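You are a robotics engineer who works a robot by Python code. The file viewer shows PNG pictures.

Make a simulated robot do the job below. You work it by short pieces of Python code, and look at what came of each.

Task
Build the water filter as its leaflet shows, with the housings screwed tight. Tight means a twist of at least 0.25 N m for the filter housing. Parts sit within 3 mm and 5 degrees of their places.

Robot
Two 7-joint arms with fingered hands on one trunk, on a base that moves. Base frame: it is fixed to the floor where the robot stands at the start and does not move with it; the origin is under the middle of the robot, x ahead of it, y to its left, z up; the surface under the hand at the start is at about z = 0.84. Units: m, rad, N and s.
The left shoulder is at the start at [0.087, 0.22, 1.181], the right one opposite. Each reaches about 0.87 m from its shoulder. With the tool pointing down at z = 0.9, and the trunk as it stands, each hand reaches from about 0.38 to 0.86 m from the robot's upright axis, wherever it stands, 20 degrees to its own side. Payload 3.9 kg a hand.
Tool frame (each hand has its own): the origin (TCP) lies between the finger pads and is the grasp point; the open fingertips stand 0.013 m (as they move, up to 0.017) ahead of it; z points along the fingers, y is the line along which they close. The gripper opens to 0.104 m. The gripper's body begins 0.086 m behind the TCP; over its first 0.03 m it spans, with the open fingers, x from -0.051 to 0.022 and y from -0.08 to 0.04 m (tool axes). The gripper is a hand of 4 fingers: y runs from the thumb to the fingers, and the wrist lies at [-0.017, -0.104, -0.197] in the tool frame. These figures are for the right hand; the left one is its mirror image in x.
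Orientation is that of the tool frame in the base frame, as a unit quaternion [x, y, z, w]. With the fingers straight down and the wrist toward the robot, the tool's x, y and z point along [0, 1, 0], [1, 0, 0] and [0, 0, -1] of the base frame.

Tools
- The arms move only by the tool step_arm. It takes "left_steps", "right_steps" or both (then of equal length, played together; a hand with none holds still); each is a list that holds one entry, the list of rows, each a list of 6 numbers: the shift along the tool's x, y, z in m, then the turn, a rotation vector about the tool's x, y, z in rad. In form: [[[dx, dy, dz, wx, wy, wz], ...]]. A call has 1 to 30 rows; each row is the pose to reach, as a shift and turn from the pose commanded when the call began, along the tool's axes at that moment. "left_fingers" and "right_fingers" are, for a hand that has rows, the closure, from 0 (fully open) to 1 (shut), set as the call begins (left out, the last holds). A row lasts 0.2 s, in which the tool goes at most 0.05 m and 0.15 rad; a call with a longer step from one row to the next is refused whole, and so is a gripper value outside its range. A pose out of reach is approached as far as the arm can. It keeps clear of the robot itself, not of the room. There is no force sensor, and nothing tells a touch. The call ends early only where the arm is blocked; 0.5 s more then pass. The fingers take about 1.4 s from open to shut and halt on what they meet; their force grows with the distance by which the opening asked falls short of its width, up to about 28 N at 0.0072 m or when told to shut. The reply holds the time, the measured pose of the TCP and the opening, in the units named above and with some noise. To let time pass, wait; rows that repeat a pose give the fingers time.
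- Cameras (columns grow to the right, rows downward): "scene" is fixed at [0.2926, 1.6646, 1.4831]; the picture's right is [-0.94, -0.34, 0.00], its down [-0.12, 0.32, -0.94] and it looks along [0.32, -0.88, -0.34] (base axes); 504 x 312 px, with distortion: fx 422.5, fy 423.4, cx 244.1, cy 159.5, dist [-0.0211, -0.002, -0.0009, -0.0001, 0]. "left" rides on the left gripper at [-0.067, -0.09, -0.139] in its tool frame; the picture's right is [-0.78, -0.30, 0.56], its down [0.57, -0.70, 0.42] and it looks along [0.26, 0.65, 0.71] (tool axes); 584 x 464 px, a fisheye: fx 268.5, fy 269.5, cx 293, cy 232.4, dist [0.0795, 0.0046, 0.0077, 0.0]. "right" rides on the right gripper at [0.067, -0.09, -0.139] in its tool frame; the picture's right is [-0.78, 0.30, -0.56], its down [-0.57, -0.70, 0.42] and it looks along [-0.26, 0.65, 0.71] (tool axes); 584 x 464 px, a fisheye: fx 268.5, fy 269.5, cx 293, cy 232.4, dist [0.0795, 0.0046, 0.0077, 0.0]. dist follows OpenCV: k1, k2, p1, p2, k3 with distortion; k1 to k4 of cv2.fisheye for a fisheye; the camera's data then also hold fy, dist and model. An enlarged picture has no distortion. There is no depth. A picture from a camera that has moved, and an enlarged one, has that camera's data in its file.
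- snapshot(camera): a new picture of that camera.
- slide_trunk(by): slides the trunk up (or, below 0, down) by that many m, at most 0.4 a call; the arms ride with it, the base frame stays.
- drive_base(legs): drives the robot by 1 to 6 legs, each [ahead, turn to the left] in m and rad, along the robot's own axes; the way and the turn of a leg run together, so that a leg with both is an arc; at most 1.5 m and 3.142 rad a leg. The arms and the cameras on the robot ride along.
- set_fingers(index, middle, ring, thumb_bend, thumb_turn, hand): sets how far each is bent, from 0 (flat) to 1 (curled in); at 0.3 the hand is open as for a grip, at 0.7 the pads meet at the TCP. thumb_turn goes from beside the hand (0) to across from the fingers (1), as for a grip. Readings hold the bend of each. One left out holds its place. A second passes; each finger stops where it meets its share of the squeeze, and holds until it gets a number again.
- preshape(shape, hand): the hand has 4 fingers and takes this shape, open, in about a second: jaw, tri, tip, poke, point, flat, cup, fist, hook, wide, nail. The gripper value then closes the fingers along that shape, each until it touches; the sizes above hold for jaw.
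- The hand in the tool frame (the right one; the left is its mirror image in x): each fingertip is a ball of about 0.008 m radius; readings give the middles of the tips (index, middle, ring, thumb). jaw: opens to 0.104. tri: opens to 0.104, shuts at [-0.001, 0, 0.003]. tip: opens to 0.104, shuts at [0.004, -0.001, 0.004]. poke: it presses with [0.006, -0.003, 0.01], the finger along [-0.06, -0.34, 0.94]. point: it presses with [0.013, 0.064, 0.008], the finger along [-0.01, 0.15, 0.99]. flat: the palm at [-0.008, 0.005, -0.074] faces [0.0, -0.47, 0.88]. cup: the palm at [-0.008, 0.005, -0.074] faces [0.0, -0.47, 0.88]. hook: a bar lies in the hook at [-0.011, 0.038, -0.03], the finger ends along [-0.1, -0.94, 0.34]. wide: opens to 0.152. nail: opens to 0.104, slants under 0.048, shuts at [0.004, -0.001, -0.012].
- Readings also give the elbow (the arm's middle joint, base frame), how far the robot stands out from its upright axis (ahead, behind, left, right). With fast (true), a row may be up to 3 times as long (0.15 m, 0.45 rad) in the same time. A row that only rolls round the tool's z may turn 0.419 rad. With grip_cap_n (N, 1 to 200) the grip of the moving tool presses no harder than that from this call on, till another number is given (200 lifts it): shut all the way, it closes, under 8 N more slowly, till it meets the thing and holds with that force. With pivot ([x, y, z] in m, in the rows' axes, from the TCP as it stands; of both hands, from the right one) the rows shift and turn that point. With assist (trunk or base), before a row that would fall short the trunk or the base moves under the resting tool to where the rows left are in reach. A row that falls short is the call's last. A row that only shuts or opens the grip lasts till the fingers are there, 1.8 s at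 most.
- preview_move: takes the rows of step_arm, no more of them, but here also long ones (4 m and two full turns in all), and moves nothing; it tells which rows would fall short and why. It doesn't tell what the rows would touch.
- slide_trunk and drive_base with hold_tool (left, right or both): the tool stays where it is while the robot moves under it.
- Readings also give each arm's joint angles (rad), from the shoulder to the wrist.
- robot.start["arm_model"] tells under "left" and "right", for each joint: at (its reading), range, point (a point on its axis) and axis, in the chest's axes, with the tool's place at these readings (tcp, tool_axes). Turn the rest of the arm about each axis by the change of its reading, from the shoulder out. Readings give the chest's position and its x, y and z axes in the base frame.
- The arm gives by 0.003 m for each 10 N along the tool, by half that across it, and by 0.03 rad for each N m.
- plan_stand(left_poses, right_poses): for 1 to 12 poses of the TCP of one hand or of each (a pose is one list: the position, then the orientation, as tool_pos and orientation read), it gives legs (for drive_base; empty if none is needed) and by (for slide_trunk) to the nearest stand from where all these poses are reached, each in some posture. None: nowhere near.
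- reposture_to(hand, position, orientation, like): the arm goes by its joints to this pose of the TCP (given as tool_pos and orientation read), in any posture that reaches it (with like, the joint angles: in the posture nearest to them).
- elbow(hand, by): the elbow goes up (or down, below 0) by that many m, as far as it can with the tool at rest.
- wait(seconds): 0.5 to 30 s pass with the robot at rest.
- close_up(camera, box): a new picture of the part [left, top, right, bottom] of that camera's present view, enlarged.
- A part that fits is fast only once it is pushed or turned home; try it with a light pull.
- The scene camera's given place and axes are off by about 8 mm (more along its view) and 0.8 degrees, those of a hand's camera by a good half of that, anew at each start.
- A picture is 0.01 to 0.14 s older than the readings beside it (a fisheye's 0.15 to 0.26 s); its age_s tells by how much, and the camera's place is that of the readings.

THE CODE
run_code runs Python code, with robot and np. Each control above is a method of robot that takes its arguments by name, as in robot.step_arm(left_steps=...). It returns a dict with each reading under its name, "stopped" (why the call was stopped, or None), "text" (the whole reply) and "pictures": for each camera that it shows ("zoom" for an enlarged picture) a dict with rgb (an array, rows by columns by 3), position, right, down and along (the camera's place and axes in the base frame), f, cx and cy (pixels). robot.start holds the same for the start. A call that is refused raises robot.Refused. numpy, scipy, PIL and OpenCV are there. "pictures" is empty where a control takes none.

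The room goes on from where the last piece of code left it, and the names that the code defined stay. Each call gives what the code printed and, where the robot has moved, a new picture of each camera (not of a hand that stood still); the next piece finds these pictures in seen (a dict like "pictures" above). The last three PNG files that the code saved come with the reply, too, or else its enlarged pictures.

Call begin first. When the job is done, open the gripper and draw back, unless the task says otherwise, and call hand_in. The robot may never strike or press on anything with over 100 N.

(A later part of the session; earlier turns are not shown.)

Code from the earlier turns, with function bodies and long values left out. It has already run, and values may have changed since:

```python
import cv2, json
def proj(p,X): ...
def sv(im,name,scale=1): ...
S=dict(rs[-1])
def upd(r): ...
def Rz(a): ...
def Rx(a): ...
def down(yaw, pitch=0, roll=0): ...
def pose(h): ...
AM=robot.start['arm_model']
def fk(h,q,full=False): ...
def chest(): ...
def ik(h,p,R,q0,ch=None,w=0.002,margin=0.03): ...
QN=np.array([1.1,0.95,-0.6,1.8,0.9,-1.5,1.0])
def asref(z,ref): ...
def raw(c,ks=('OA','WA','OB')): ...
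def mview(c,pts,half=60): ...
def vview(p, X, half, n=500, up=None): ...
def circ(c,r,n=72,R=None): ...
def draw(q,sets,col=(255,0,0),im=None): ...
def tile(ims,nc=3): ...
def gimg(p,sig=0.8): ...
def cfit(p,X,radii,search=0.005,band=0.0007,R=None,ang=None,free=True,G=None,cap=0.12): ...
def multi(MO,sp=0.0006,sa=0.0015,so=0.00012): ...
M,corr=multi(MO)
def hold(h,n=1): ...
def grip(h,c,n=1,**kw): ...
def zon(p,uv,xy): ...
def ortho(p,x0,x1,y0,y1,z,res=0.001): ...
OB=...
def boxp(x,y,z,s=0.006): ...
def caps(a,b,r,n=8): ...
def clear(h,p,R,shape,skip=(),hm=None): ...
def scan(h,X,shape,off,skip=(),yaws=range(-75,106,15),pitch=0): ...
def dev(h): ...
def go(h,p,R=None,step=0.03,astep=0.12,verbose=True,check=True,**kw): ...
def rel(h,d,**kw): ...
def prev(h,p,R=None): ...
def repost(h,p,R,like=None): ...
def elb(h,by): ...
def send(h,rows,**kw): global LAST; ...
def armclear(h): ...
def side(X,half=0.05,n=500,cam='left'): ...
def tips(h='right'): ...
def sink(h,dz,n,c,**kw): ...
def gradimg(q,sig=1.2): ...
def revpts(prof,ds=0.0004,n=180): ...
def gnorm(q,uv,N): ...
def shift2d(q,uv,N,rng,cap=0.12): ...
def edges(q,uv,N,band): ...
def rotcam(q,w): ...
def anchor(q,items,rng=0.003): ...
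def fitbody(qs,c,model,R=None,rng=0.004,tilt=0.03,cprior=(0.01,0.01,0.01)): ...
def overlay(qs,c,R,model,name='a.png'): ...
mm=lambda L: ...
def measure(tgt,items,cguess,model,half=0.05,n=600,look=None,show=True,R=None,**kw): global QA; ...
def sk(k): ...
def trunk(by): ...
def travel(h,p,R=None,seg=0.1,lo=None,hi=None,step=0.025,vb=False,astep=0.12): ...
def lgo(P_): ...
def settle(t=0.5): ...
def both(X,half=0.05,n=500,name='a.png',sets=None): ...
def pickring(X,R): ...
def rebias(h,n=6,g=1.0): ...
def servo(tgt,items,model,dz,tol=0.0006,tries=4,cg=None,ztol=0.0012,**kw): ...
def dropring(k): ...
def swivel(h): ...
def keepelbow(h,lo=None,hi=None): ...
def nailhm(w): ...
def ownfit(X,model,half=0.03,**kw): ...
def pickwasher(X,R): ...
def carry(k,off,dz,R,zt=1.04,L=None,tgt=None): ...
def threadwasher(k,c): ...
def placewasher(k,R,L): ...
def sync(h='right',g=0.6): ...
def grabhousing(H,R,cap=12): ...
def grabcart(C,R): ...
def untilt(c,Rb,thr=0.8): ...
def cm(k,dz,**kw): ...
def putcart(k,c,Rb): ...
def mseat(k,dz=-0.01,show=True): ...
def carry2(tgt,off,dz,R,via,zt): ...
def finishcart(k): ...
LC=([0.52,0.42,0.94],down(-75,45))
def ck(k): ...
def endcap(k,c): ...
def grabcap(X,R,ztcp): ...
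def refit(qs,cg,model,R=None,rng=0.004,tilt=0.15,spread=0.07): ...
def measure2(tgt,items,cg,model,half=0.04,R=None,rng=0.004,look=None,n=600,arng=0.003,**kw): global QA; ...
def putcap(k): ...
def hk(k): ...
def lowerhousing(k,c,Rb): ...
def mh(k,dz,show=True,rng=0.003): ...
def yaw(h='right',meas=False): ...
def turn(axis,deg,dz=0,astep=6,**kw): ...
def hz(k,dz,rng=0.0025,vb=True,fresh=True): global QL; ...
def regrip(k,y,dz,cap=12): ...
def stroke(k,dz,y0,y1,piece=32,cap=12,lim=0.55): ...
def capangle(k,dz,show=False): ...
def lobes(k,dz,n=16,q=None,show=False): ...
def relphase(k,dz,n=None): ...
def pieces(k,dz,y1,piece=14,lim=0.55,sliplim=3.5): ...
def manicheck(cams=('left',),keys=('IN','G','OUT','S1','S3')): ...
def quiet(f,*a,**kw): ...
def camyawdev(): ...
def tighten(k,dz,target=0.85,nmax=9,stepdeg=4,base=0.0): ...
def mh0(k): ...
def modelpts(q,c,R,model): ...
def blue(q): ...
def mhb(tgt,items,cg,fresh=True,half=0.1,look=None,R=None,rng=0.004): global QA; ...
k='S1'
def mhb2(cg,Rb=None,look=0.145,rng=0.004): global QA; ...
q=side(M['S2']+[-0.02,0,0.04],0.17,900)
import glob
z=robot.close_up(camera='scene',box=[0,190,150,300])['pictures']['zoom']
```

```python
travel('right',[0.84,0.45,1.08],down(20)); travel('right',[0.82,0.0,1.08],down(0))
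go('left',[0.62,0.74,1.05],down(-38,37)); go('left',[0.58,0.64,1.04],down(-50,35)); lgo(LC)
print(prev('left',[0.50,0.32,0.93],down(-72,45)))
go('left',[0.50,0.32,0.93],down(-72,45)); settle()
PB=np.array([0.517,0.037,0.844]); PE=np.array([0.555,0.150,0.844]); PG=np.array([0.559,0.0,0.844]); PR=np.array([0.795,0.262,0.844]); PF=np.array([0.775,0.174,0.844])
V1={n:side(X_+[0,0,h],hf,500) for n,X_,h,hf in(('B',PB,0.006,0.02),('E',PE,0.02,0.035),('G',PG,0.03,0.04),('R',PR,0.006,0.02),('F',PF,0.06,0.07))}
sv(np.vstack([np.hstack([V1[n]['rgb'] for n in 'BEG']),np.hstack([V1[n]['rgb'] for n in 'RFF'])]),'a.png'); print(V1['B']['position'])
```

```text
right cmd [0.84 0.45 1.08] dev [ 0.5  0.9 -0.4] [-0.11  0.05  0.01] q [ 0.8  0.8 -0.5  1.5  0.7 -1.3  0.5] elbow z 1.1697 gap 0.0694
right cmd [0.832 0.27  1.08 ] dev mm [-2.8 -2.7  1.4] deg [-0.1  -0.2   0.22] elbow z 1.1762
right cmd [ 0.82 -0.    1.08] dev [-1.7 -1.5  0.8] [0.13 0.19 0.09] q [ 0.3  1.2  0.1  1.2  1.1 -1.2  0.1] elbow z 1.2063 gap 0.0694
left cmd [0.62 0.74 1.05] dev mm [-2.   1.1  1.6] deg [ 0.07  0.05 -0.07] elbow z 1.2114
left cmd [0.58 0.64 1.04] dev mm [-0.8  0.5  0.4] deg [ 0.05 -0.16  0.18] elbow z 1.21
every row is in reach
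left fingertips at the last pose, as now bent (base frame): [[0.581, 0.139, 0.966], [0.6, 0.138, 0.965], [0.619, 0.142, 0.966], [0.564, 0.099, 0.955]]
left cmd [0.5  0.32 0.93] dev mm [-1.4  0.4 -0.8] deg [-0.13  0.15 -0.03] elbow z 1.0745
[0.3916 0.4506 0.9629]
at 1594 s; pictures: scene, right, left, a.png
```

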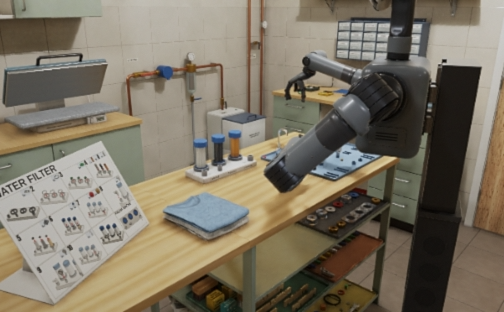

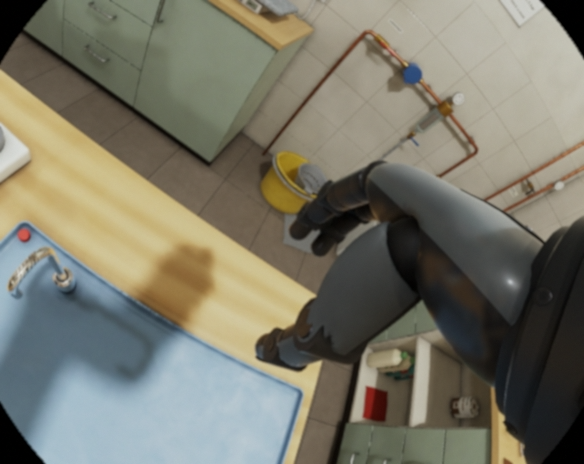

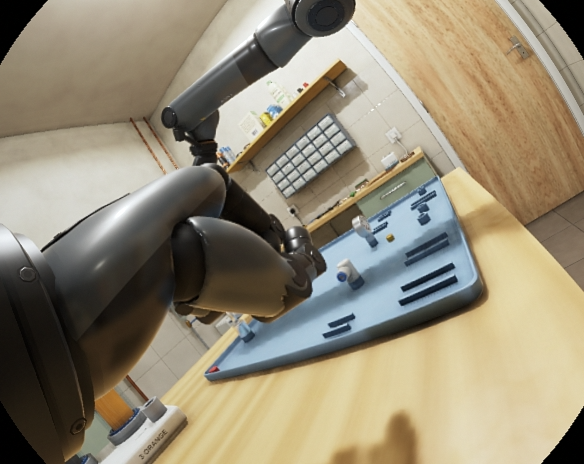

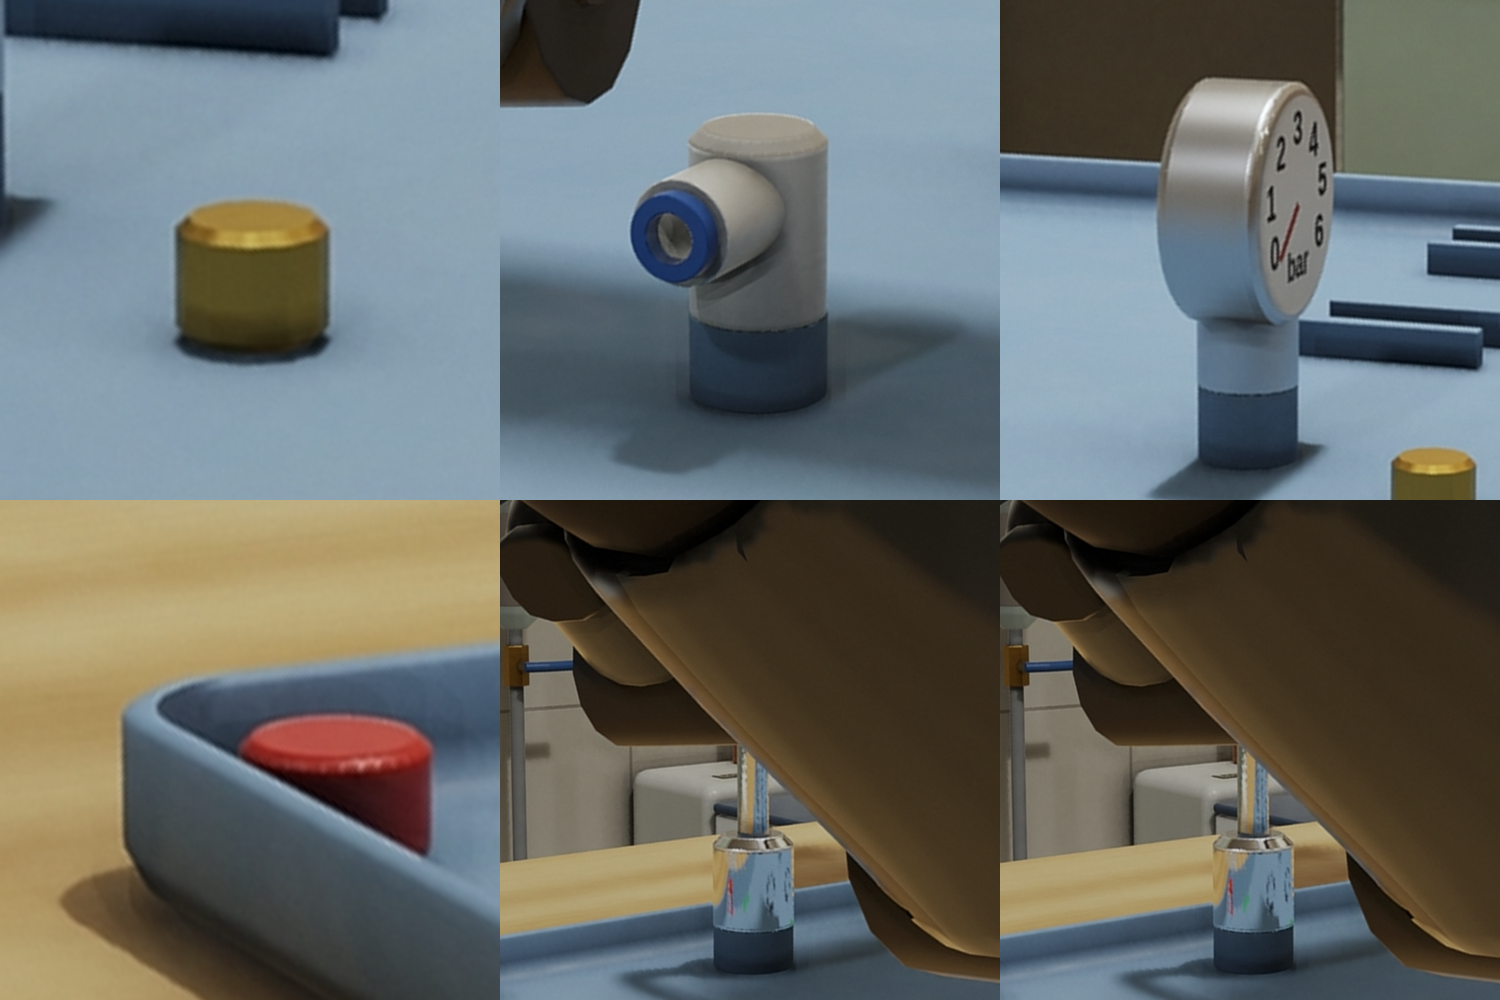

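```python
trunk(0.05); 
go('left',[0.50,0.36,0.95],down(-72,45),verbose=False)
travel('right',[0.60,0.07,1.0],down(28))
upd(robot.preshape(shape='nail',hand='right')); grip('right',0.85,3,grip_cap_n=5); settle(); print(S['right_finger_gap'],S['right_fingertips'])
def handview(half=0.085,zc=-0.06,n=800,plane='y'):
    p,R=pose('right'); X=p+R@[0,0,zc]; q=side(X,half,n); im=(255*(q['rgb']/255.)**0.6).astype(np.uint8)
    for a in np.arange(-0.08,0.081,0.01):
        for z_ in np.arange(-0.14,0.021,0.01):
            pt=p+R@([0,a,z_] if plane=='y' else [a,0,z_]); u_=proj(q,pt)[0]
            cv2.circle(im,(int(u_[0]),int(u_[1])),2,(255,0,0) if abs(a)<1e-6 or abs(z_)<1e-6 else (0,255,0),-1)
    return im
a=handview(); b=handview(0.03,-0.01)
sv(np.hstack([a,b]),'a.png')
```

```text
left (array([-0.5039,  2.0875, -0.9   ]), array([-0.112 ,  0.0921,  0.1147]))
right (array([-0.9926, -2.2044, -0.7   ]), array([0.0298, 0.2545, 0.0857]))
chest 1.2789 1.3282
right cmd [0.6  0.07 1.  ] dev [-0.4 -2.   1.3] [ 0.18 -0.18  0.28] q [-0.5  0.7  0.6  2.   1.1 -1.2 -0.4] elbow z 1.1388 gap 0.0694
0.0152 [[0.0094, 0.0157, -0.0122], [-0.0113, -0.0042, -0.046], [-0.03, -0.007, -0.0542], [0.0006, -0.0161, -0.013]]
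at 1605 s; pictures: scene, right, left, a.png
```

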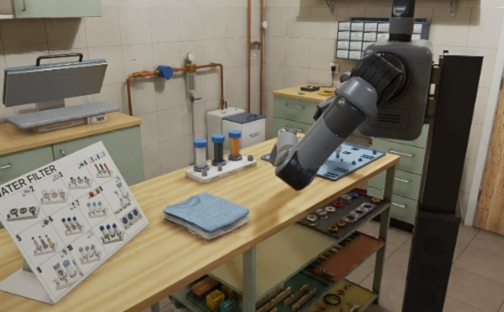

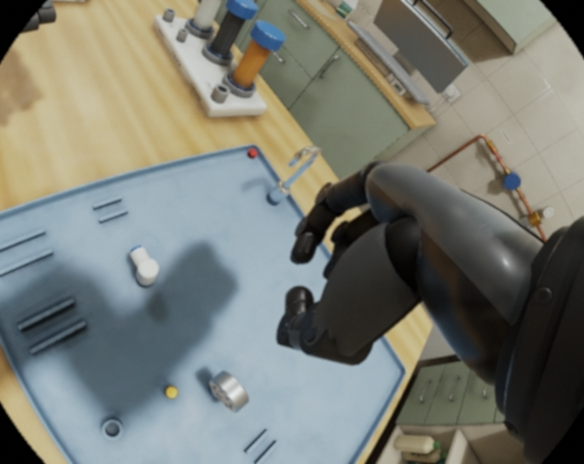

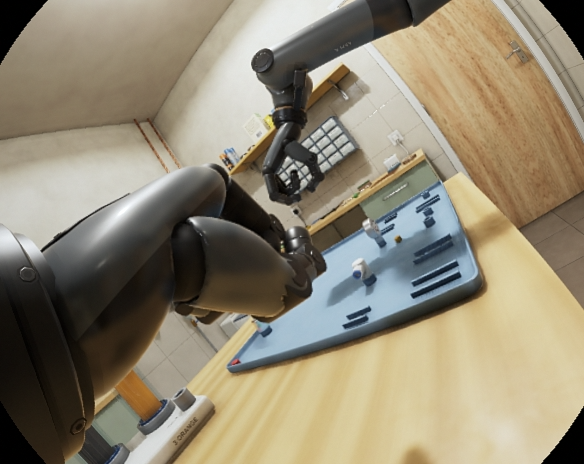

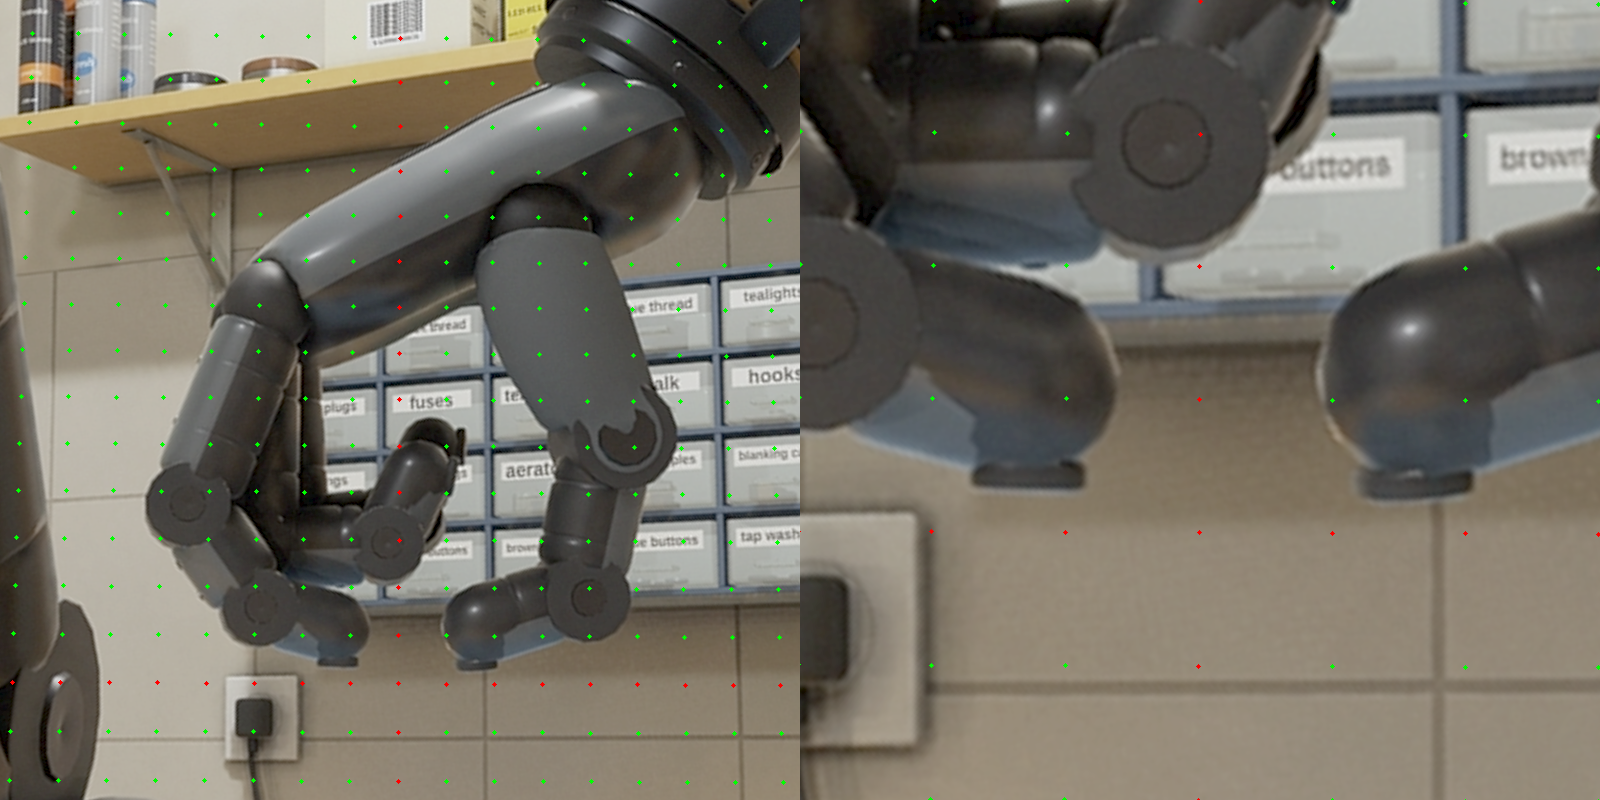

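```python
upd(robot.preshape(shape='tip',hand='right')); grip('right',0.88,3,grip_cap_n=5); settle(); print(S['right_finger_gap'],S['right_fingertips'])
a=handview(); b=handview(0.03,-0.005); sv(np.hstack([a,b]),'a.png')
travel('right',[0.60,0.07,1.0],down(-61)); settle()
a=handview(plane='x'); b=handview(0.03,-0.005,plane='x'); sv(np.hstack([a,b]),'b.png')
print(S['right_finger_gap'],S['right_fingertips'])
```

```text
0.0092 [[0.0077, 0.0128, 0.0045], [-0.0113, -0.0042, -0.046], [-0.03, -0.007, -0.0542], [-0.0004, -0.0156, 0.0023]]
right cmd [0.6  0.07 1.  ] dev [-0.9 -1.2 -0.5] [ 0.2  -0.15 -0.11] q [-0.2  0.3  0.4  2.1 -0.2 -1.7  1.1] elbow z 1.058 gap 0.0093
0.0093 [[0.0077, 0.0128, 0.0045], [-0.0113, -0.0042, -0.046], [-0.03, -0.007, -0.0542], [-0.0004, -0.0156, 0.0023]]
at 1614 s; pictures: scene, right, a.png, b.png
```

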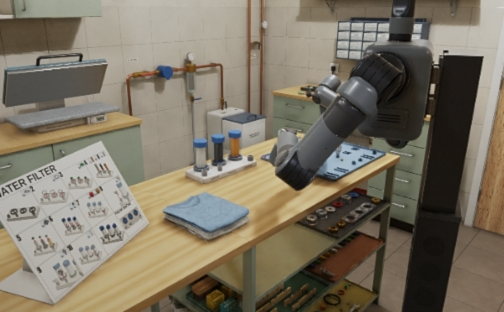

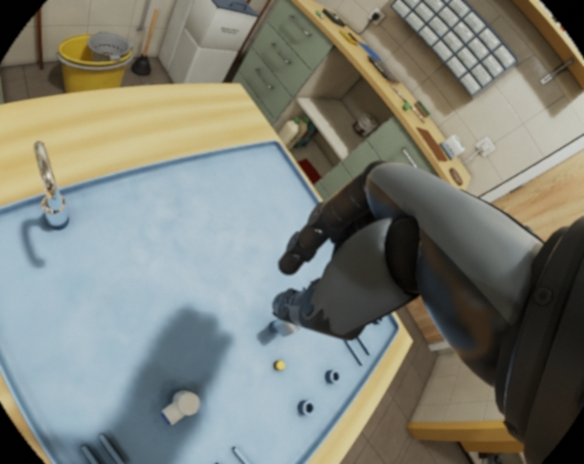

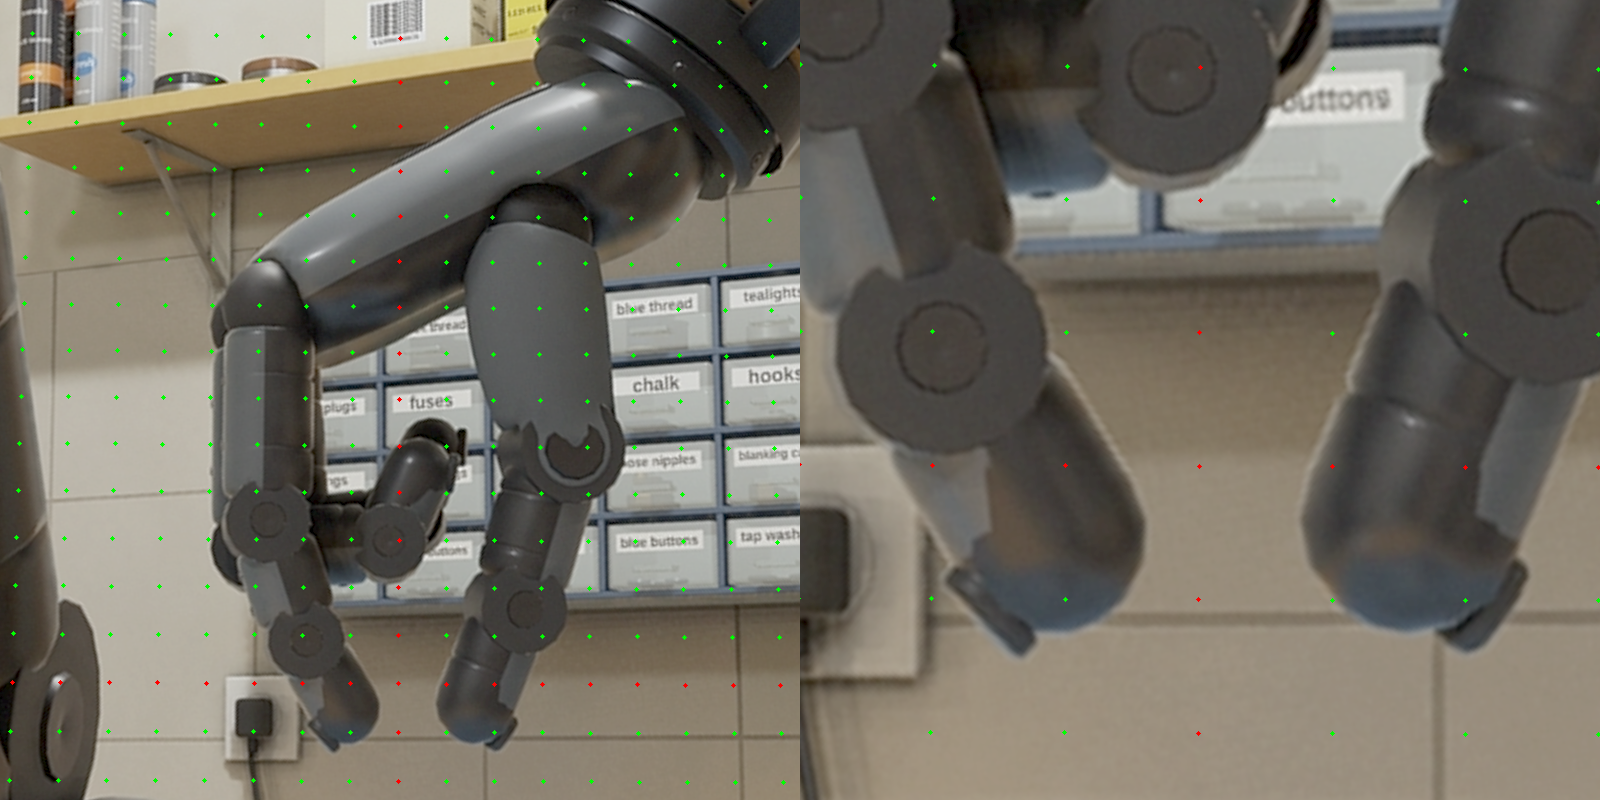

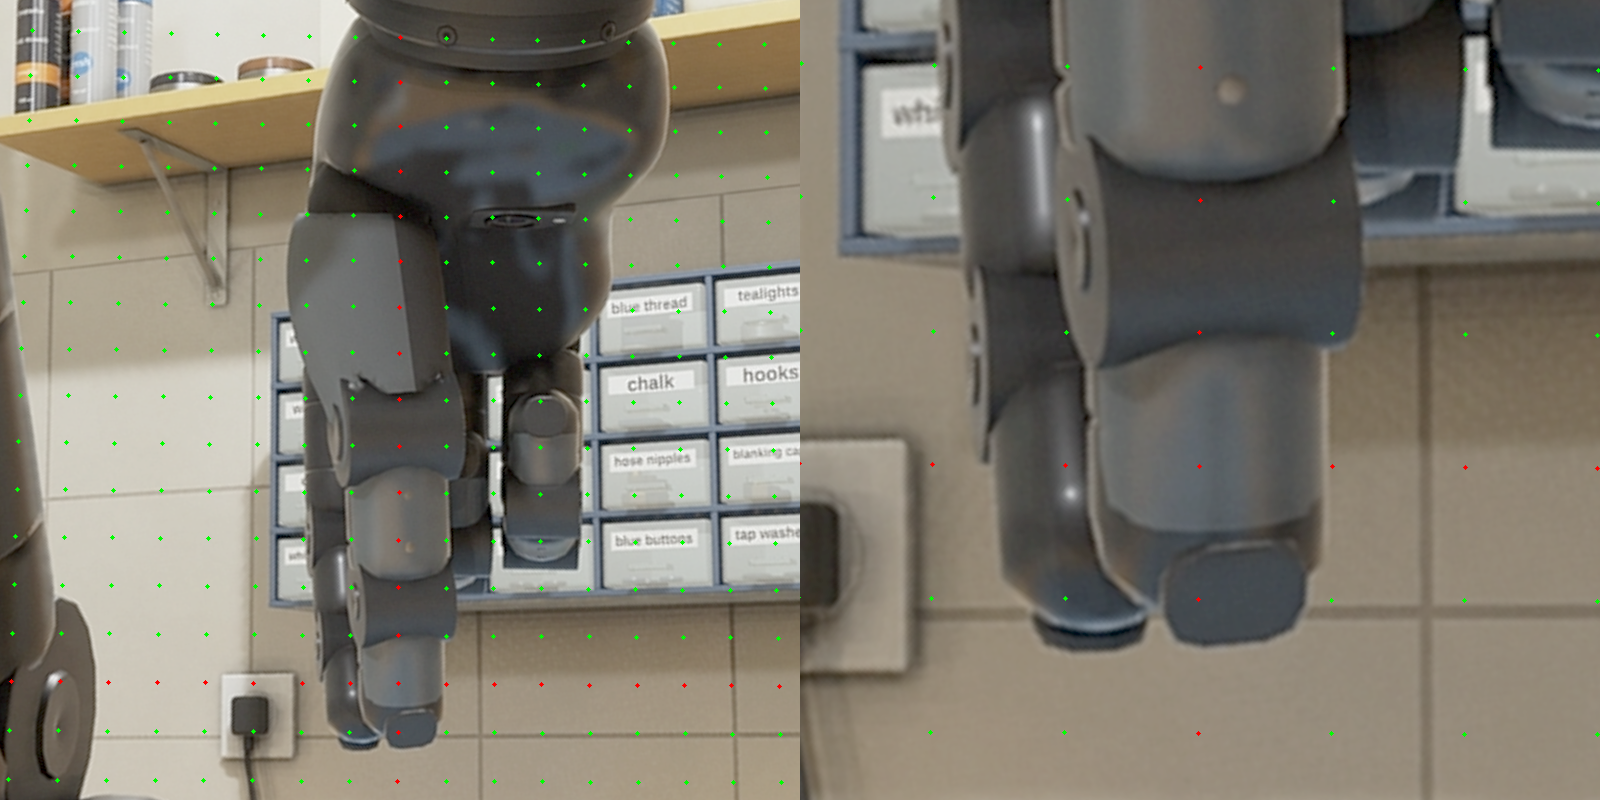

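```python
TT={}
for c_ in (0.45,0.55,0.62,0.7,0.76,0.82,0.88,0.94):
    grip('right',c_,3); settle(); TT[c_]=np.array(S['right_fingertips'])[[0,3]]; print(c_,S['right_finger_gap'],(TT[c_]*1000).round(1).tolist(), (np.linalg.norm(TT[c_][0]-TT[c_][1])*1000).round(1))
def tiphm(w):
    e=(w-0.012)/2; L=[]
    ch=lambda pts,r: [L.append(caps(a,b,r,6)) for a,b in zip(pts[:-1],pts[1:])]
    ch([(0.012,0.031,-0.08),(0.011,0.029+0.6*e,-0.036),(0.009,0.0195+0.85*e,-0.009)],0.0115); ch([(0.009,0.0195+0.85*e,-0.009),(0.008,0.0128+e,0.004)],0.0085)
    ch([(0.008,-0.031,-0.095),(0.005,-0.035-0.3*e,-0.07)],0.017); ch([(0.003,-0.038-0.55*e,-0.048),(0.0,-0.0265-0.8*e,-0.015)],0.013); ch([(0.0,-0.0265-0.8*e,-0.015),(-0.0004,-0.0156-e,0.004)],0.009)
    for x in(-0.011,-0.032):
        ch([(x,0.031,-0.078),(x,0.031,-0.03),(x,0.003,-0.031),(x,-0.007,-0.052)],0.0105)
    for x in(-0.032,-0.011,0.008): ch([(x,0.028,-0.079),(x,-0.01,-0.098)],0.014)
    for x in(-0.03,-0.005): ch([(x,-0.02,-0.103),(x,-0.045,-0.118)],0.025)
    L.append(caps((-0.017,-0.062,-0.138),(-0.017,-0.104,-0.197),0.042,8))
    L.append(caps((0.067,-0.09,-0.139),(0.072,-0.103,-0.153),0.025,3))
    return np.vstack(L)
def pinchR(psi,roll,w):
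    sk_=np.degrees(np.arcsin(0.0083/(w+0.0165)))
    return Rz(psi)@Rx(roll)@Rz(-sk_)@down(0)
PMID=np.array([0.0038,-0.0012,0.004])
R=pinchR(60,30,0.012); print(R@[0.0083,0.0272,0], -R[:,2])
def pscan(P,w,wo,psis,rolls,skip):
    for ro in rolls:
        out=[]
        for ps in psis:
            R=pinchR(ps,ro,w); p=np.array(P)-R@PMID; q,e,el=ik('right',p,R,QN); hm=tiphm(wo); cl=clear('right',p,R,None,skip,hm)
            out.append('%d:%.0f%s%s'%(ps,cl[0]*1000,cl[1],'' if e<0.002 else '(X)'))
        print('roll',ro,' '.join(out))
```

```text
0.45 0.0581 [[9.8, 34.9, 5.4], [0.3, -38.4, 3.0]] 74.0
0.55 0.0452 [[8.9, 29.3, 5.2], [0.3, -32.7, 4.0]] 62.6
0.62 0.0405 [[9.2, 26.7, 3.4], [0.5, -28.0, 3.6]] 55.4
0.7 0.0325 [[9.2, 22.4, 3.9], [-0.6, -23.5, 3.8]] 46.9
0.76 0.0262 [[9.5, 18.9, 3.7], [-0.2, -20.7, 3.2]] 40.8
0.82 0.0197 [[7.8, 16.0, 3.9], [0.1, -17.5, 3.3]] 34.4
0.88 0.0122 [[7.8, 13.7, 3.8], [0.0, -14.4, 3.0]] 29.2
0.94 0.0077 [[8.2, 10.5, 3.5], [-0.7, -12.2, 3.6]] 24.4
[0.0142 0.0246 0.    ] [ 0.433 -0.25   0.866]
at 1629 s; pictures: scene
```

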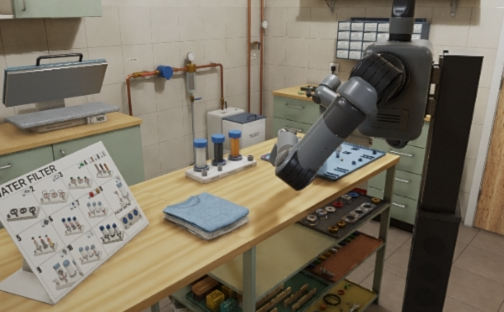

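```python
def pinchR(psi,roll,w):
    sk_=np.degrees(np.arcsin(0.0083/(w+0.0165)))
    return Rz(psi)@Rx(-roll)@Rz(-sk_)@down(0)
PMID=np.array([0.004,-0.0008,0.0037])
print('IN'); pscan(M['IN']+[0,0,0.008],0.012,0.024,range(0,121,15),(15,25,35,45),('IN',))
print('brass'); pscan(PB+[0,0,0.0105],0.012,0.024,range(-90,121,15),(0,25,35),('brass',))
print('OUT'); pscan(M['OUT']+[0,0,0.008],0.015,0.026,range(-90,121,15),(-15,0,15,25,35),('OUT',))
print('red'); pscan(PR+[0,0,0.0105],0.015,0.022,range(-90,121,15),(-15,0,15,25,35),('red','rim'))
```

```text
IN
roll 15 0:2S1(X) 15:-5S1 30:-8S1 45:-4S1 60:2S1 75:5S1 90:7S1 105:6S1 120:0S1(X)
roll 25 0:3S1(X) 15:-0S1(X) 30:-0S1 45:4S1 60:10S1 75:13S1 90:13S1 105:15S1 120:13S1
roll 35 0:6S1(X) 15:6S1(X) 30:8S1 45:13S1 60:18S1 75:21S1 90:20S1 105:20S1 120:16S1
roll 45 0:11S1(X) 15:13S1(X) 30:17S1(X) 45:22S1 60:27S1 75:29S1 90:24S1 105:20S1 120:16S1
brass
roll 0 -90:22gauge -75:14gauge -60:5gauge -45:-2gauge -30:-6gauge -15:-3gauge 0:-5gauge 15:-7gauge 30:-19gauge 45:-13gauge 60:-8gauge 75:-7gauge 90:-4gauge 105:3gauge 120:7gauge
roll 25 -90:0gauge -75:-7gauge -60:-10gauge -45:-6gauge -30:1gauge -15:2gauge 0:1gauge 15:-3gauge 30:-1gauge 45:5gauge 60:9gauge 75:10gauge 90:11gauge 105:13gauge 120:14gauge
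roll 35 -90:-9gauge -75:-14gauge -60:-11gauge -45:-4gauge -30:3gauge -15:6gauge 0:5gauge 15:5gauge 30:8gauge 45:14gauge 60:18gauge 75:18gauge 90:18gauge 105:18gauge 120:14gauge
OUT
roll -15 -90:23S3 -75:29S3 -60:34S3 -45:29S3 -30:24S3 -15:18S3 0:12S3 15:3S3 30:-3S3 45:-6S3 60:-9S3 75:-18S3 90:-30S3 105:-34S3(X) 120:-29S3(X)
roll 0 -90:7S3 -75:14S3 -60:22S3 -45:24S3 -30:20S3 -15:11S3 0:4S3 15:-2S3 30:-4S3 45:-2S3 60:-4S3 75:-12S3 90:-18S3 105:-15S3 120:-9S3
roll 15 -90:-19S3(X) -75:-10S3(X) -60:-4S2 -45:-3S2 -30:-2S3 -15:-7S3 0:-8S3 15:-5S3 30:-2S3 45:2S3 60:-1S3 75:-7S3 90:-7S3 105:-2S3 120:4S3
roll 25 -90:-32S3(X) -75:-23S3(X) -60:-26S2(X) -45:-25S2 -30:-15S3 -15:-16S3 0:-10S3 15:-5S3 30:1S3 45:4S3 60:1S3 75:-1S3 90:1S3 105:6S3 120:12S3
roll 35 -90:-42S3(X) -75:-30S3(X) -60:-30S3(X) -45:-25S3(X) -30:-27S3 -15:-19S3 0:-10S3 15:-4S3 30:4S3 45:7S3 60:5S3 75:6S3 90:10S3 105:15S3 120:20S3
red
roll -15 -90:21S3 -75:15S3 -60:20S3 -45:12faucet -30:6faucet -15:11faucet 0:4faucet 15:-4faucet 30:-9faucet 45:-8faucet 60:-3faucet 75:10faucet(X) 90:27faucet(X) 105:32faucet(X) 120:33faucet(X)
roll 0 -90:9S3(X) -75:-2S3 -60:-16S3 -45:-9S3 -30:15S3 -15:30faucet 0:31faucet 15:24faucet 30:18faucet 45:11faucet 60:5faucet 75:2faucet 90:6faucet 105:15faucet(X) 120:16faucet(X)
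roll 15 -90:-6S3(X) -75:-9S3(X) -60:-24S3(X) -45:-44S3 -30:-9S3 -15:26S3 0:46faucet 15:47faucet 30:45faucet 45:28faucet 60:14faucet 75:4faucet 90:-2faucet 105:-4faucet 120:1faucet(X)
roll 25 -90:-5S3(X) -75:-24S3(X) -60:-25S3(X) -45:-43S3(X) -30:-15S3 -15:22S3 0:44OUT 15:55faucet 30:56faucet 45:43faucet 60:22faucet 75:3faucet 90:-8faucet 105:-14faucet 120:-14faucet(X)
roll 35 -90:7S3(X) -75:-27S3(X) -60:-44S3(X) -45:-36S3(X) -30:-14S3 -15:23S3 0:30OUT 15:41OUT 30:43OUT 45:39OUT 60:35faucet 75:10faucet 90:-14faucet 105:-26faucet 120:-26faucet
at 1629 s; pictures: none, as the robot has not moved
```

```python
BR=dict(prof=mm([(0,0),(5,0),(6,1),(6,9),(5,10),(0,10)]),creases=mm([(6,9,'near'),(5,10,'near')]))
RD=dict(prof=mm([(0,0),(6.5,0),(7.5,1),(7.5,9),(6.5,10),(0,10)]),creases=mm([(7.5,9,'near'),(6.5,10,'near')]))
grip('right',0.77,2)
RB=pinchR(60,35,0.012); p=PB+[0,0,0.0105]-RB@PMID
q_,e_,el_=ik('right',p,RB,QN); print(q_.round(2),e_,el_, 'wrist',p+RB@[-0.017,-0.104,-0.197],'cam',p+RB@[0.067,-0.09,-0.139]); print(np.array(AM['right']['range']).round(2).tolist())
travel('right',[0.60,0.07,1.0],down(20))
travel('right',np.r_[p[:2],0.96],RB,vb=True)
print(prev('right',p,RB), armclear('right'), swivel('right'))
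```

```text
[ 0.21  1.75 -1.69  1.61 -1.53 -0.88  2.59] 0.00011182408630616946 [0.3203 0.0117 1.3528] wrist [0.3578 0.0078 1.0132] cam [0.3514 0.0552 0.9219]
[[-1.15, 2.97], [-0.4, 2.57], [-2.57, 2.57], [0.03, 2.51], [-2.86, 2.86], [-2.01, 2.01], [-3.0, 3.0]]
right cmd [0.6  0.07 1.  ] dev [-0.6 -1.3 -0.9] [-0.06  0.15  0.18] q [ 0.9  0.   1.6  1.9 -0.2 -1.9 -1.4] elbow z 1.1423 gap 0.0242
elbow at bottom or inside -52.40827571174834
[0.417  0.3651 1.1344] [0.857, -0.031, 1.782, 2.068, 0.0, -1.864, -1.885] (0.225, 'gauge')
elbow at bottom or inside -53.013304954148694
[0.401  0.3528 1.1173] [0.789, -0.031, 1.983, 2.131, 0.3, -1.958, -2.297] (0.2047, 'rim')
right cmd [0.5178 0.0361 0.96  ] dev [ 0.1 -1.2  0.4] [-0.27 -0.24  0.05] q [ 0.8 -0.   2.   2.1  0.3 -2.  -2.3] elbow z 1.1173 gap 0.0242
every row is in reach
right fingertips at the last pose, as now bent (base frame): [[0.505, -0.162, 0.855], [0.472, -0.163, 0.903], [0.47, -0.176, 0.919], [0.47, -0.183, 0.854]] (0.2047, 'rim') (np.float64(-48.75277194563093), np.float64(0.2067942209246496))
at 1639 s; pictures: scene, right
```

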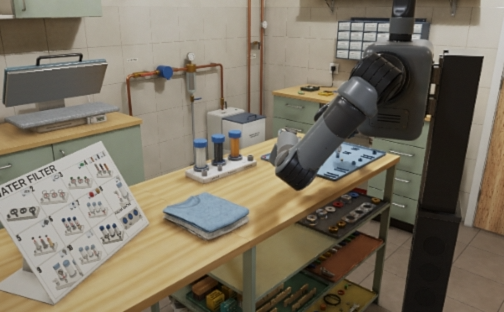

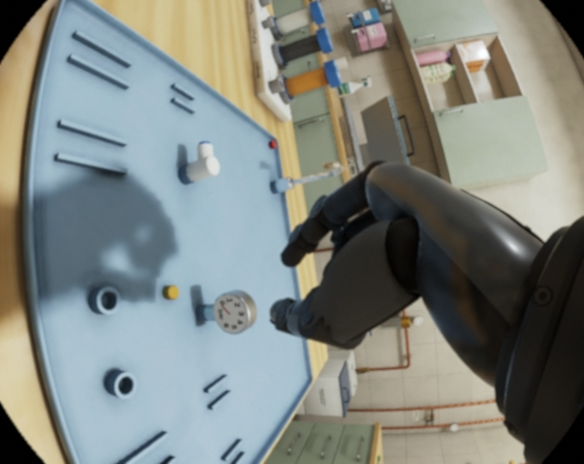

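```python
rg=np.array(AM['right']['range']); rs=np.random.RandomState(0)
def sols(p,R,n=40,ch=None):
    out=[]
    for i in range(n):
        q0=rg[:,0]+rs.rand(7)*(rg[:,1]-rg[:,0]); q,e,el=ik('right',p,R,q0,ch=ch,w=0.001)
        if e<0.001: out.append(np.r_[q,el,np.minimum(q-rg[:,0],rg[:,1]-q).min()])
    out=np.array(out); return out[np.lexsort((out[:,2],out[:,5]>0))] if len(out) else out
np.set_printoptions(linewidth=160)
print(sols(p,RB).round(2))
RI=pinchR(75,35,0.012); print(sols(M['IN']+[0,0,0.008]-RI@PMID,RI).round(2))
```

```text
[[ 0.6   1.73 -2.14  1.61 -1.47 -0.95  2.59  0.34  0.02  1.35  0.41]
 [ 0.41  1.74 -1.91  1.61 -1.5  -0.91  2.59  0.33  0.01  1.35  0.41]
 [ 0.37  1.75 -1.87  1.61 -1.51 -0.91  2.59  0.33  0.01  1.35  0.41]
 [ 0.07  1.75 -1.52  1.62 -1.54 -0.86  2.58  0.31  0.01  1.35  0.42]
 [-1.01  0.98  0.25  1.91  2.31 -0.05 -2.    0.11  0.01  1.26  0.14]
 [-0.95  0.7   0.28  1.96  1.44 -0.2  -1.38  0.06  0.05  1.2   0.2 ]
 [-0.76  0.28  0.52  1.97  1.3  -0.62 -1.57  0.05  0.14  1.12  0.39]
 [-0.67  0.14  0.63  1.97  1.23 -0.77 -1.63  0.06  0.18  1.09  0.49]
 [-0.35 -0.14  0.98  1.97  1.04 -1.13 -1.81  0.12  0.27  1.05  0.26]
 [ 0.06 -0.25  1.4   1.96  0.84 -1.42 -2.01  0.21  0.33  1.04  0.15]
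 [ 0.62 -0.11  1.99  1.89  0.46 -1.73 -2.37  0.36  0.35  1.08  0.28]
 [ 2.46  2.22  2.54  1.48 -1.85 -0.69  2.66  0.26  0.01  1.34  0.03]
 [ 0.5   1.78 -1.94  1.99  1.92  0.92 -0.99  0.33  0.02  1.36  0.53]
 [ 0.37  1.78 -1.8   1.99  1.92  0.9  -1.    0.33  0.01  1.36  0.52]
 [ 0.14  1.79 -1.54  1.99  1.92  0.88 -1.01  0.32  0.01  1.36  0.52]
 [ 0.05  1.79 -1.44  1.99  1.92  0.86 -1.02  0.31  0.01  1.36  0.52]
 [-0.91  0.68  0.15  1.69 -0.43  0.23  0.42  0.07  0.06  1.19  0.24]
 [-0.9   0.65  0.18  1.67 -0.55  0.26  0.52  0.06  0.06  1.19  0.25]
 [-0.8   0.42  0.4   1.6  -1.15  0.49  0.9   0.06  0.11  1.14  0.35]
 [-0.79  0.4   0.42  1.6  -1.18  0.51  0.92  0.06  0.11  1.14  0.36]
 [-0.77  0.35  0.47  1.59 -1.26  0.56  0.95  0.06  0.12  1.13  0.38]
 [-0.63  0.15  0.7   1.59 -1.55  0.78  1.01  0.07  0.18  1.09  0.52]
 [ 2.94  2.1   1.96  1.84  1.84  0.82 -1.    0.3   0.01  1.36  0.03]
 [ 2.82  2.11  2.09  1.84  1.82  0.8  -1.    0.3   0.01  1.36  0.14]
 [ 2.49  2.15  2.46  1.86  1.76  0.73 -1.02  0.28  0.01  1.36  0.11]
 [ 2.43  2.17  2.53  1.86  1.74  0.72 -1.03  0.27  0.01  1.35  0.04]
 [ 2.42  2.17  2.54  1.86  1.74  0.71 -1.03  0.27  0.01  1.35  0.03]]
[[ 1.52  0.41 -2.5   1.09 -0.07 -0.47  2.05  0.5   0.37  1.31  0.07]
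 [ 1.4   0.5  -2.26  1.1  -0.06 -0.5   1.78  0.51  0.33  1.29  0.3 ]
 [ 1.22  0.56 -1.95  1.11 -0.05 -0.52  1.44  0.5   0.3   1.25  0.61]
 [ 1.09  0.58 -1.73  1.11 -0.05 -0.54  1.22  0.49  0.29  1.22  0.84]
 [ 1.06  0.57 -1.67  1.11 -0.06 -0.55  1.16  0.49  0.29  1.22  0.9 ]
 [ 0.94  0.55 -1.47  1.1  -0.07 -0.56  0.97  0.47  0.28  1.19  0.95]
 [ 0.8   0.48 -1.21  1.09 -0.09 -0.57  0.71  0.45  0.28  1.16  0.88]
 [ 0.65  0.35 -0.9   1.08 -0.14 -0.58  0.41  0.42  0.3   1.12  0.75]
 [ 0.64  0.33 -0.87  1.07 -0.14 -0.58  0.37  0.41  0.3   1.12  0.73]
 [ 0.62  0.3  -0.81  1.07 -0.16 -0.58  0.31  0.41  0.3   1.11  0.7 ]
 [ 0.53  0.1  -0.5   1.05 -0.22 -0.57 -0.01  0.37  0.34  1.09  0.5 ]
 [ 0.5   0.01 -0.36  1.04 -0.26 -0.57 -0.16  0.36  0.36  1.09  0.41]
 [ 0.49 -0.11 -0.19  1.03 -0.3  -0.56 -0.33  0.34  0.38  1.09  0.29]
 [ 0.49 -0.13 -0.16  1.03 -0.31 -0.55 -0.35  0.34  0.38  1.09  0.28]
 [ 0.5  -0.21 -0.04  1.02 -0.33 -0.54 -0.47  0.33  0.4   1.09  0.2 ]
 [ 0.51 -0.26  0.05  1.02 -0.35 -0.53 -0.56  0.33  0.41  1.1   0.14]
 [ 0.56 -0.37  0.25  1.02 -0.39 -0.52 -0.73  0.32  0.44  1.11  0.03]
 [ 0.56 -0.37  0.25  1.02 -0.39 -0.52 -0.73  0.32  0.44  1.11  0.03]
 [ 1.66 -0.37  2.53  1.03 -0.3  -0.39 -2.53  0.4   0.52  1.3   0.03]
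 [ 1.43  0.47 -1.97  1.03 -2.75  0.48 -1.99  0.51  0.35  1.3   0.11]
 [ 1.16  0.57 -1.47  1.05 -2.8   0.53 -2.47  0.5   0.3   1.25  0.07]
 [ 0.99  0.56 -1.19  1.05 -2.83  0.55 -2.72  0.48  0.29  1.21  0.03]
 [ 0.99  0.56 -1.19  1.05 -2.83  0.55 -2.72  0.48  0.29  1.21  0.03]
 [ 0.99  0.56 -1.18  1.05 -2.83  0.55 -2.73  0.48  0.29  1.21  0.03]]
at 1639 s; pictures: none, as the robot has not moved
```

```python
go('left',[0.52,0.46,0.97],down(-72,45),verbose=False)
go('right',[0.56,0.04,1.04],RB)
print(sols(np.array([0.56,0.04,1.04]),RB,25).round(2))
print(ik('right',np.array([0.56,0.04,1.04]),RB,np.array([-0.76,0.4,0.52,1.97,1.3,-0.62,-1.57])))
```

```text
right cmd [0.56 0.04 1.04] dev mm [-0.6 -1.1  0.1] deg [-0.06  0.06 -0.04] elbow z 1.1365
[[ 1.31  2.53 -2.08  2.09 -2.83 -0.18 -2.59  0.16  0.02  1.44  0.03]
 [ 1.23  2.49 -2.05  2.05 -2.58 -0.23 -2.81  0.17  0.02  1.45  0.08]
 [ 1.14  2.45 -2.02  2.02 -2.39 -0.29 -2.97  0.18  0.03  1.46  0.03]
 [ 1.14  2.45 -2.02  2.02 -2.39 -0.29 -2.97  0.18  0.03  1.46  0.03]
 [ 1.14  2.45 -2.02  2.02 -2.39 -0.29 -2.97  0.18  0.03  1.46  0.03]
 [ 0.38  2.34 -1.55  1.98 -1.79 -0.6   2.95  0.26  0.05  1.5   0.05]
 [-1.12  0.8   0.66  2.29  1.18 -0.43 -0.8   0.05  0.03  1.26  0.03]
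 [-1.12  0.8   0.66  2.29  1.18 -0.43 -0.8   0.05  0.03  1.26  0.03]
 [-1.12  0.8   0.66  2.29  1.18 -0.43 -0.8   0.05  0.03  1.26  0.03]
 [-0.78  0.43  0.74  2.31  1.14 -0.88 -1.05  0.06  0.1   1.14  0.2 ]
 [-0.61  0.27  0.81  2.31  1.08 -1.07 -1.14  0.09  0.14  1.1   0.2 ]
 [-0.39  0.11  0.93  2.31  0.99 -1.3  -1.27  0.13  0.2   1.06  0.2 ]
 [ 0.43 -0.1   1.47  2.27  0.54 -1.86 -1.75  0.32  0.33  1.06  0.15]
 [ 0.48 -0.1   1.51  2.27  0.51 -1.88 -1.79  0.34  0.33  1.07  0.12]
 [ 0.49 -0.1   1.51  2.27  0.5  -1.89 -1.79  0.34  0.33  1.07  0.12]
 [ 1.25  2.54 -2.18  2.33  1.75  0.19 -0.98  0.15  0.03  1.45  0.03]
 [ 0.38  2.38 -1.54  2.35  1.85  0.6  -0.78  0.25  0.06  1.51  0.16]
 [-1.12  0.85  0.64  1.94 -1.18  0.39  1.53  0.07  0.02  1.27  0.03]
 [-0.89  0.6   0.75  1.94 -1.52  0.69  1.66  0.06  0.06  1.19  0.26]
 [-0.82  0.53  0.79  1.94 -1.59  0.78  1.66  0.06  0.08  1.17  0.33]
 [ 2.94  1.46  2.03  2.24  1.93  0.83 -0.75  0.32  0.08  1.53  0.03]
 [ 2.64  1.39  2.23  2.25  1.97  0.97 -0.69  0.36  0.1   1.53  0.26]
 [ 1.89  0.87  2.54  2.26  2.25  1.55 -0.39  0.49  0.23  1.45  0.03]
 [ 1.89  0.87  2.54  2.26  2.26  1.55 -0.39  0.49  0.23  1.45  0.03]]
(array([-0.799 ,  0.4506,  0.7316,  2.3086,  1.1474, -0.8508, -1.0349]), np.float64(2.237893497995742e-05), array([0.0602, 0.0946, 1.1488]))
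at 1642 s; pictures: scene, right, left
```

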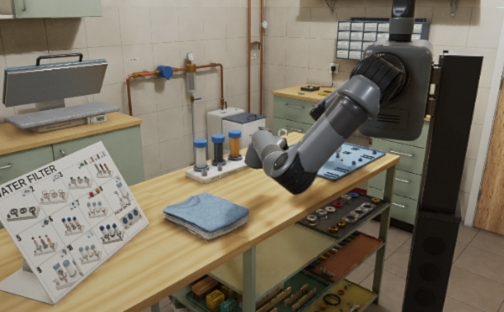

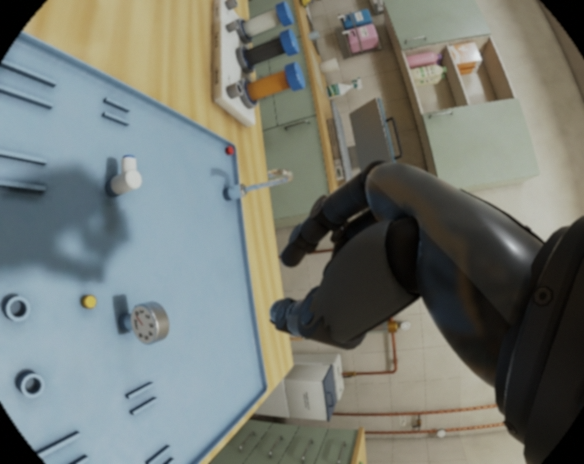

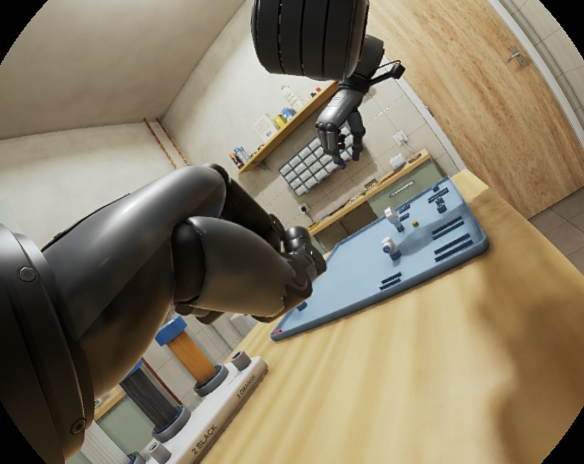

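```python
def jpath(h,q1,n=10):
    cp,cR=chest(); q0=np.array(S[h+'_joint angles']); return np.array([cR@fk(h,q0+(q1-q0)*t)[0]+cp for t in np.linspace(0,1,n)])
ph=np.array([0.56,0.04,1.04]); ql=ik('right',ph,RB,np.array([-0.7,0.35,0.78,2.31,1.12,-0.97,-1.1]))[0]
J=jpath('right',ql); print(J.round(3))
assert J[:,2].min()>0.97
repost('right',ph,RB,ql); print(swivel('right'))
go('right',np.r_[p[:2],0.96],RB); print(swivel('right'),S['right_joint angles'])
go('right',p+[0,0,0.03],RB,step=0.015); print(swivel('right'),S['right_joint angles'],armclear('right'))
go('left',[0.50,0.33,0.93],down(-72,45))
settle(); QA=[side(PB+[0,0,0.015],0.035,600,c_) for c_ in('left','right')]
cB,Rb,inl=fitbody(QA,PB,BR,tilt=0.0001,rng=0.004); print(cB,inl); overlay(QA,cB,Rb,BR)
```

```text
[[ 0.559  0.039  1.04 ]
 [ 0.551 -0.018  1.063]
 [ 0.549 -0.058  1.092]
 [ 0.553 -0.081  1.12 ]
 [ 0.563 -0.087  1.141]
 [ 0.576 -0.078  1.149]
 [ 0.587 -0.057  1.142]
 [ 0.59  -0.028  1.119]
 [ 0.583  0.005  1.084]
 [ 0.56   0.04   1.04 ]]
ik [-0.7   0.35  0.77  2.31  1.11 -0.97 -1.1 ] 0.0 [0.0727 0.1197 1.1194]
(array([1.8001, 0.3651, 0.5   ]), array([-0.0725,  0.2031,  0.1004])) [-0.712, 0.365, 0.763, 2.313, 1.114, -0.958, -1.086]
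(np.float64(48.26419475859908), np.float64(0.2417347416100617))
right cmd [0.5178 0.0361 0.96  ] dev mm [ 1.4  0.1 -0.4] deg [ 0.01 -0.17  0.01] elbow z 1.1232
(np.float64(51.641314012000045), np.float64(0.20740183252558206)) [-0.796, 0.227, 0.681, 2.225, 1.199, -0.826, -1.356]
right cmd [0.5178 0.0361 0.8899] dev mm [ 2.   1.3 -1. ] deg [ 0.01 -0.17  0.01] elbow z 1.1141
(np.float64(52.54434876106538), np.float64(0.17434039559002712)) [-0.756, 0.218, 0.592, 2.058, 1.239, -0.721, -1.517] (0.1356, 'rim')
left cmd [0.5  0.33 0.93] dev mm [-0.6  1.9  0.3] deg [-0.37  0.06 -0.04] elbow z 1.087
[0.518  0.036  0.8443] [np.float64(0.75), np.float64(0.21)]
at 1650 s; pictures: scene, right, left, a.png
```

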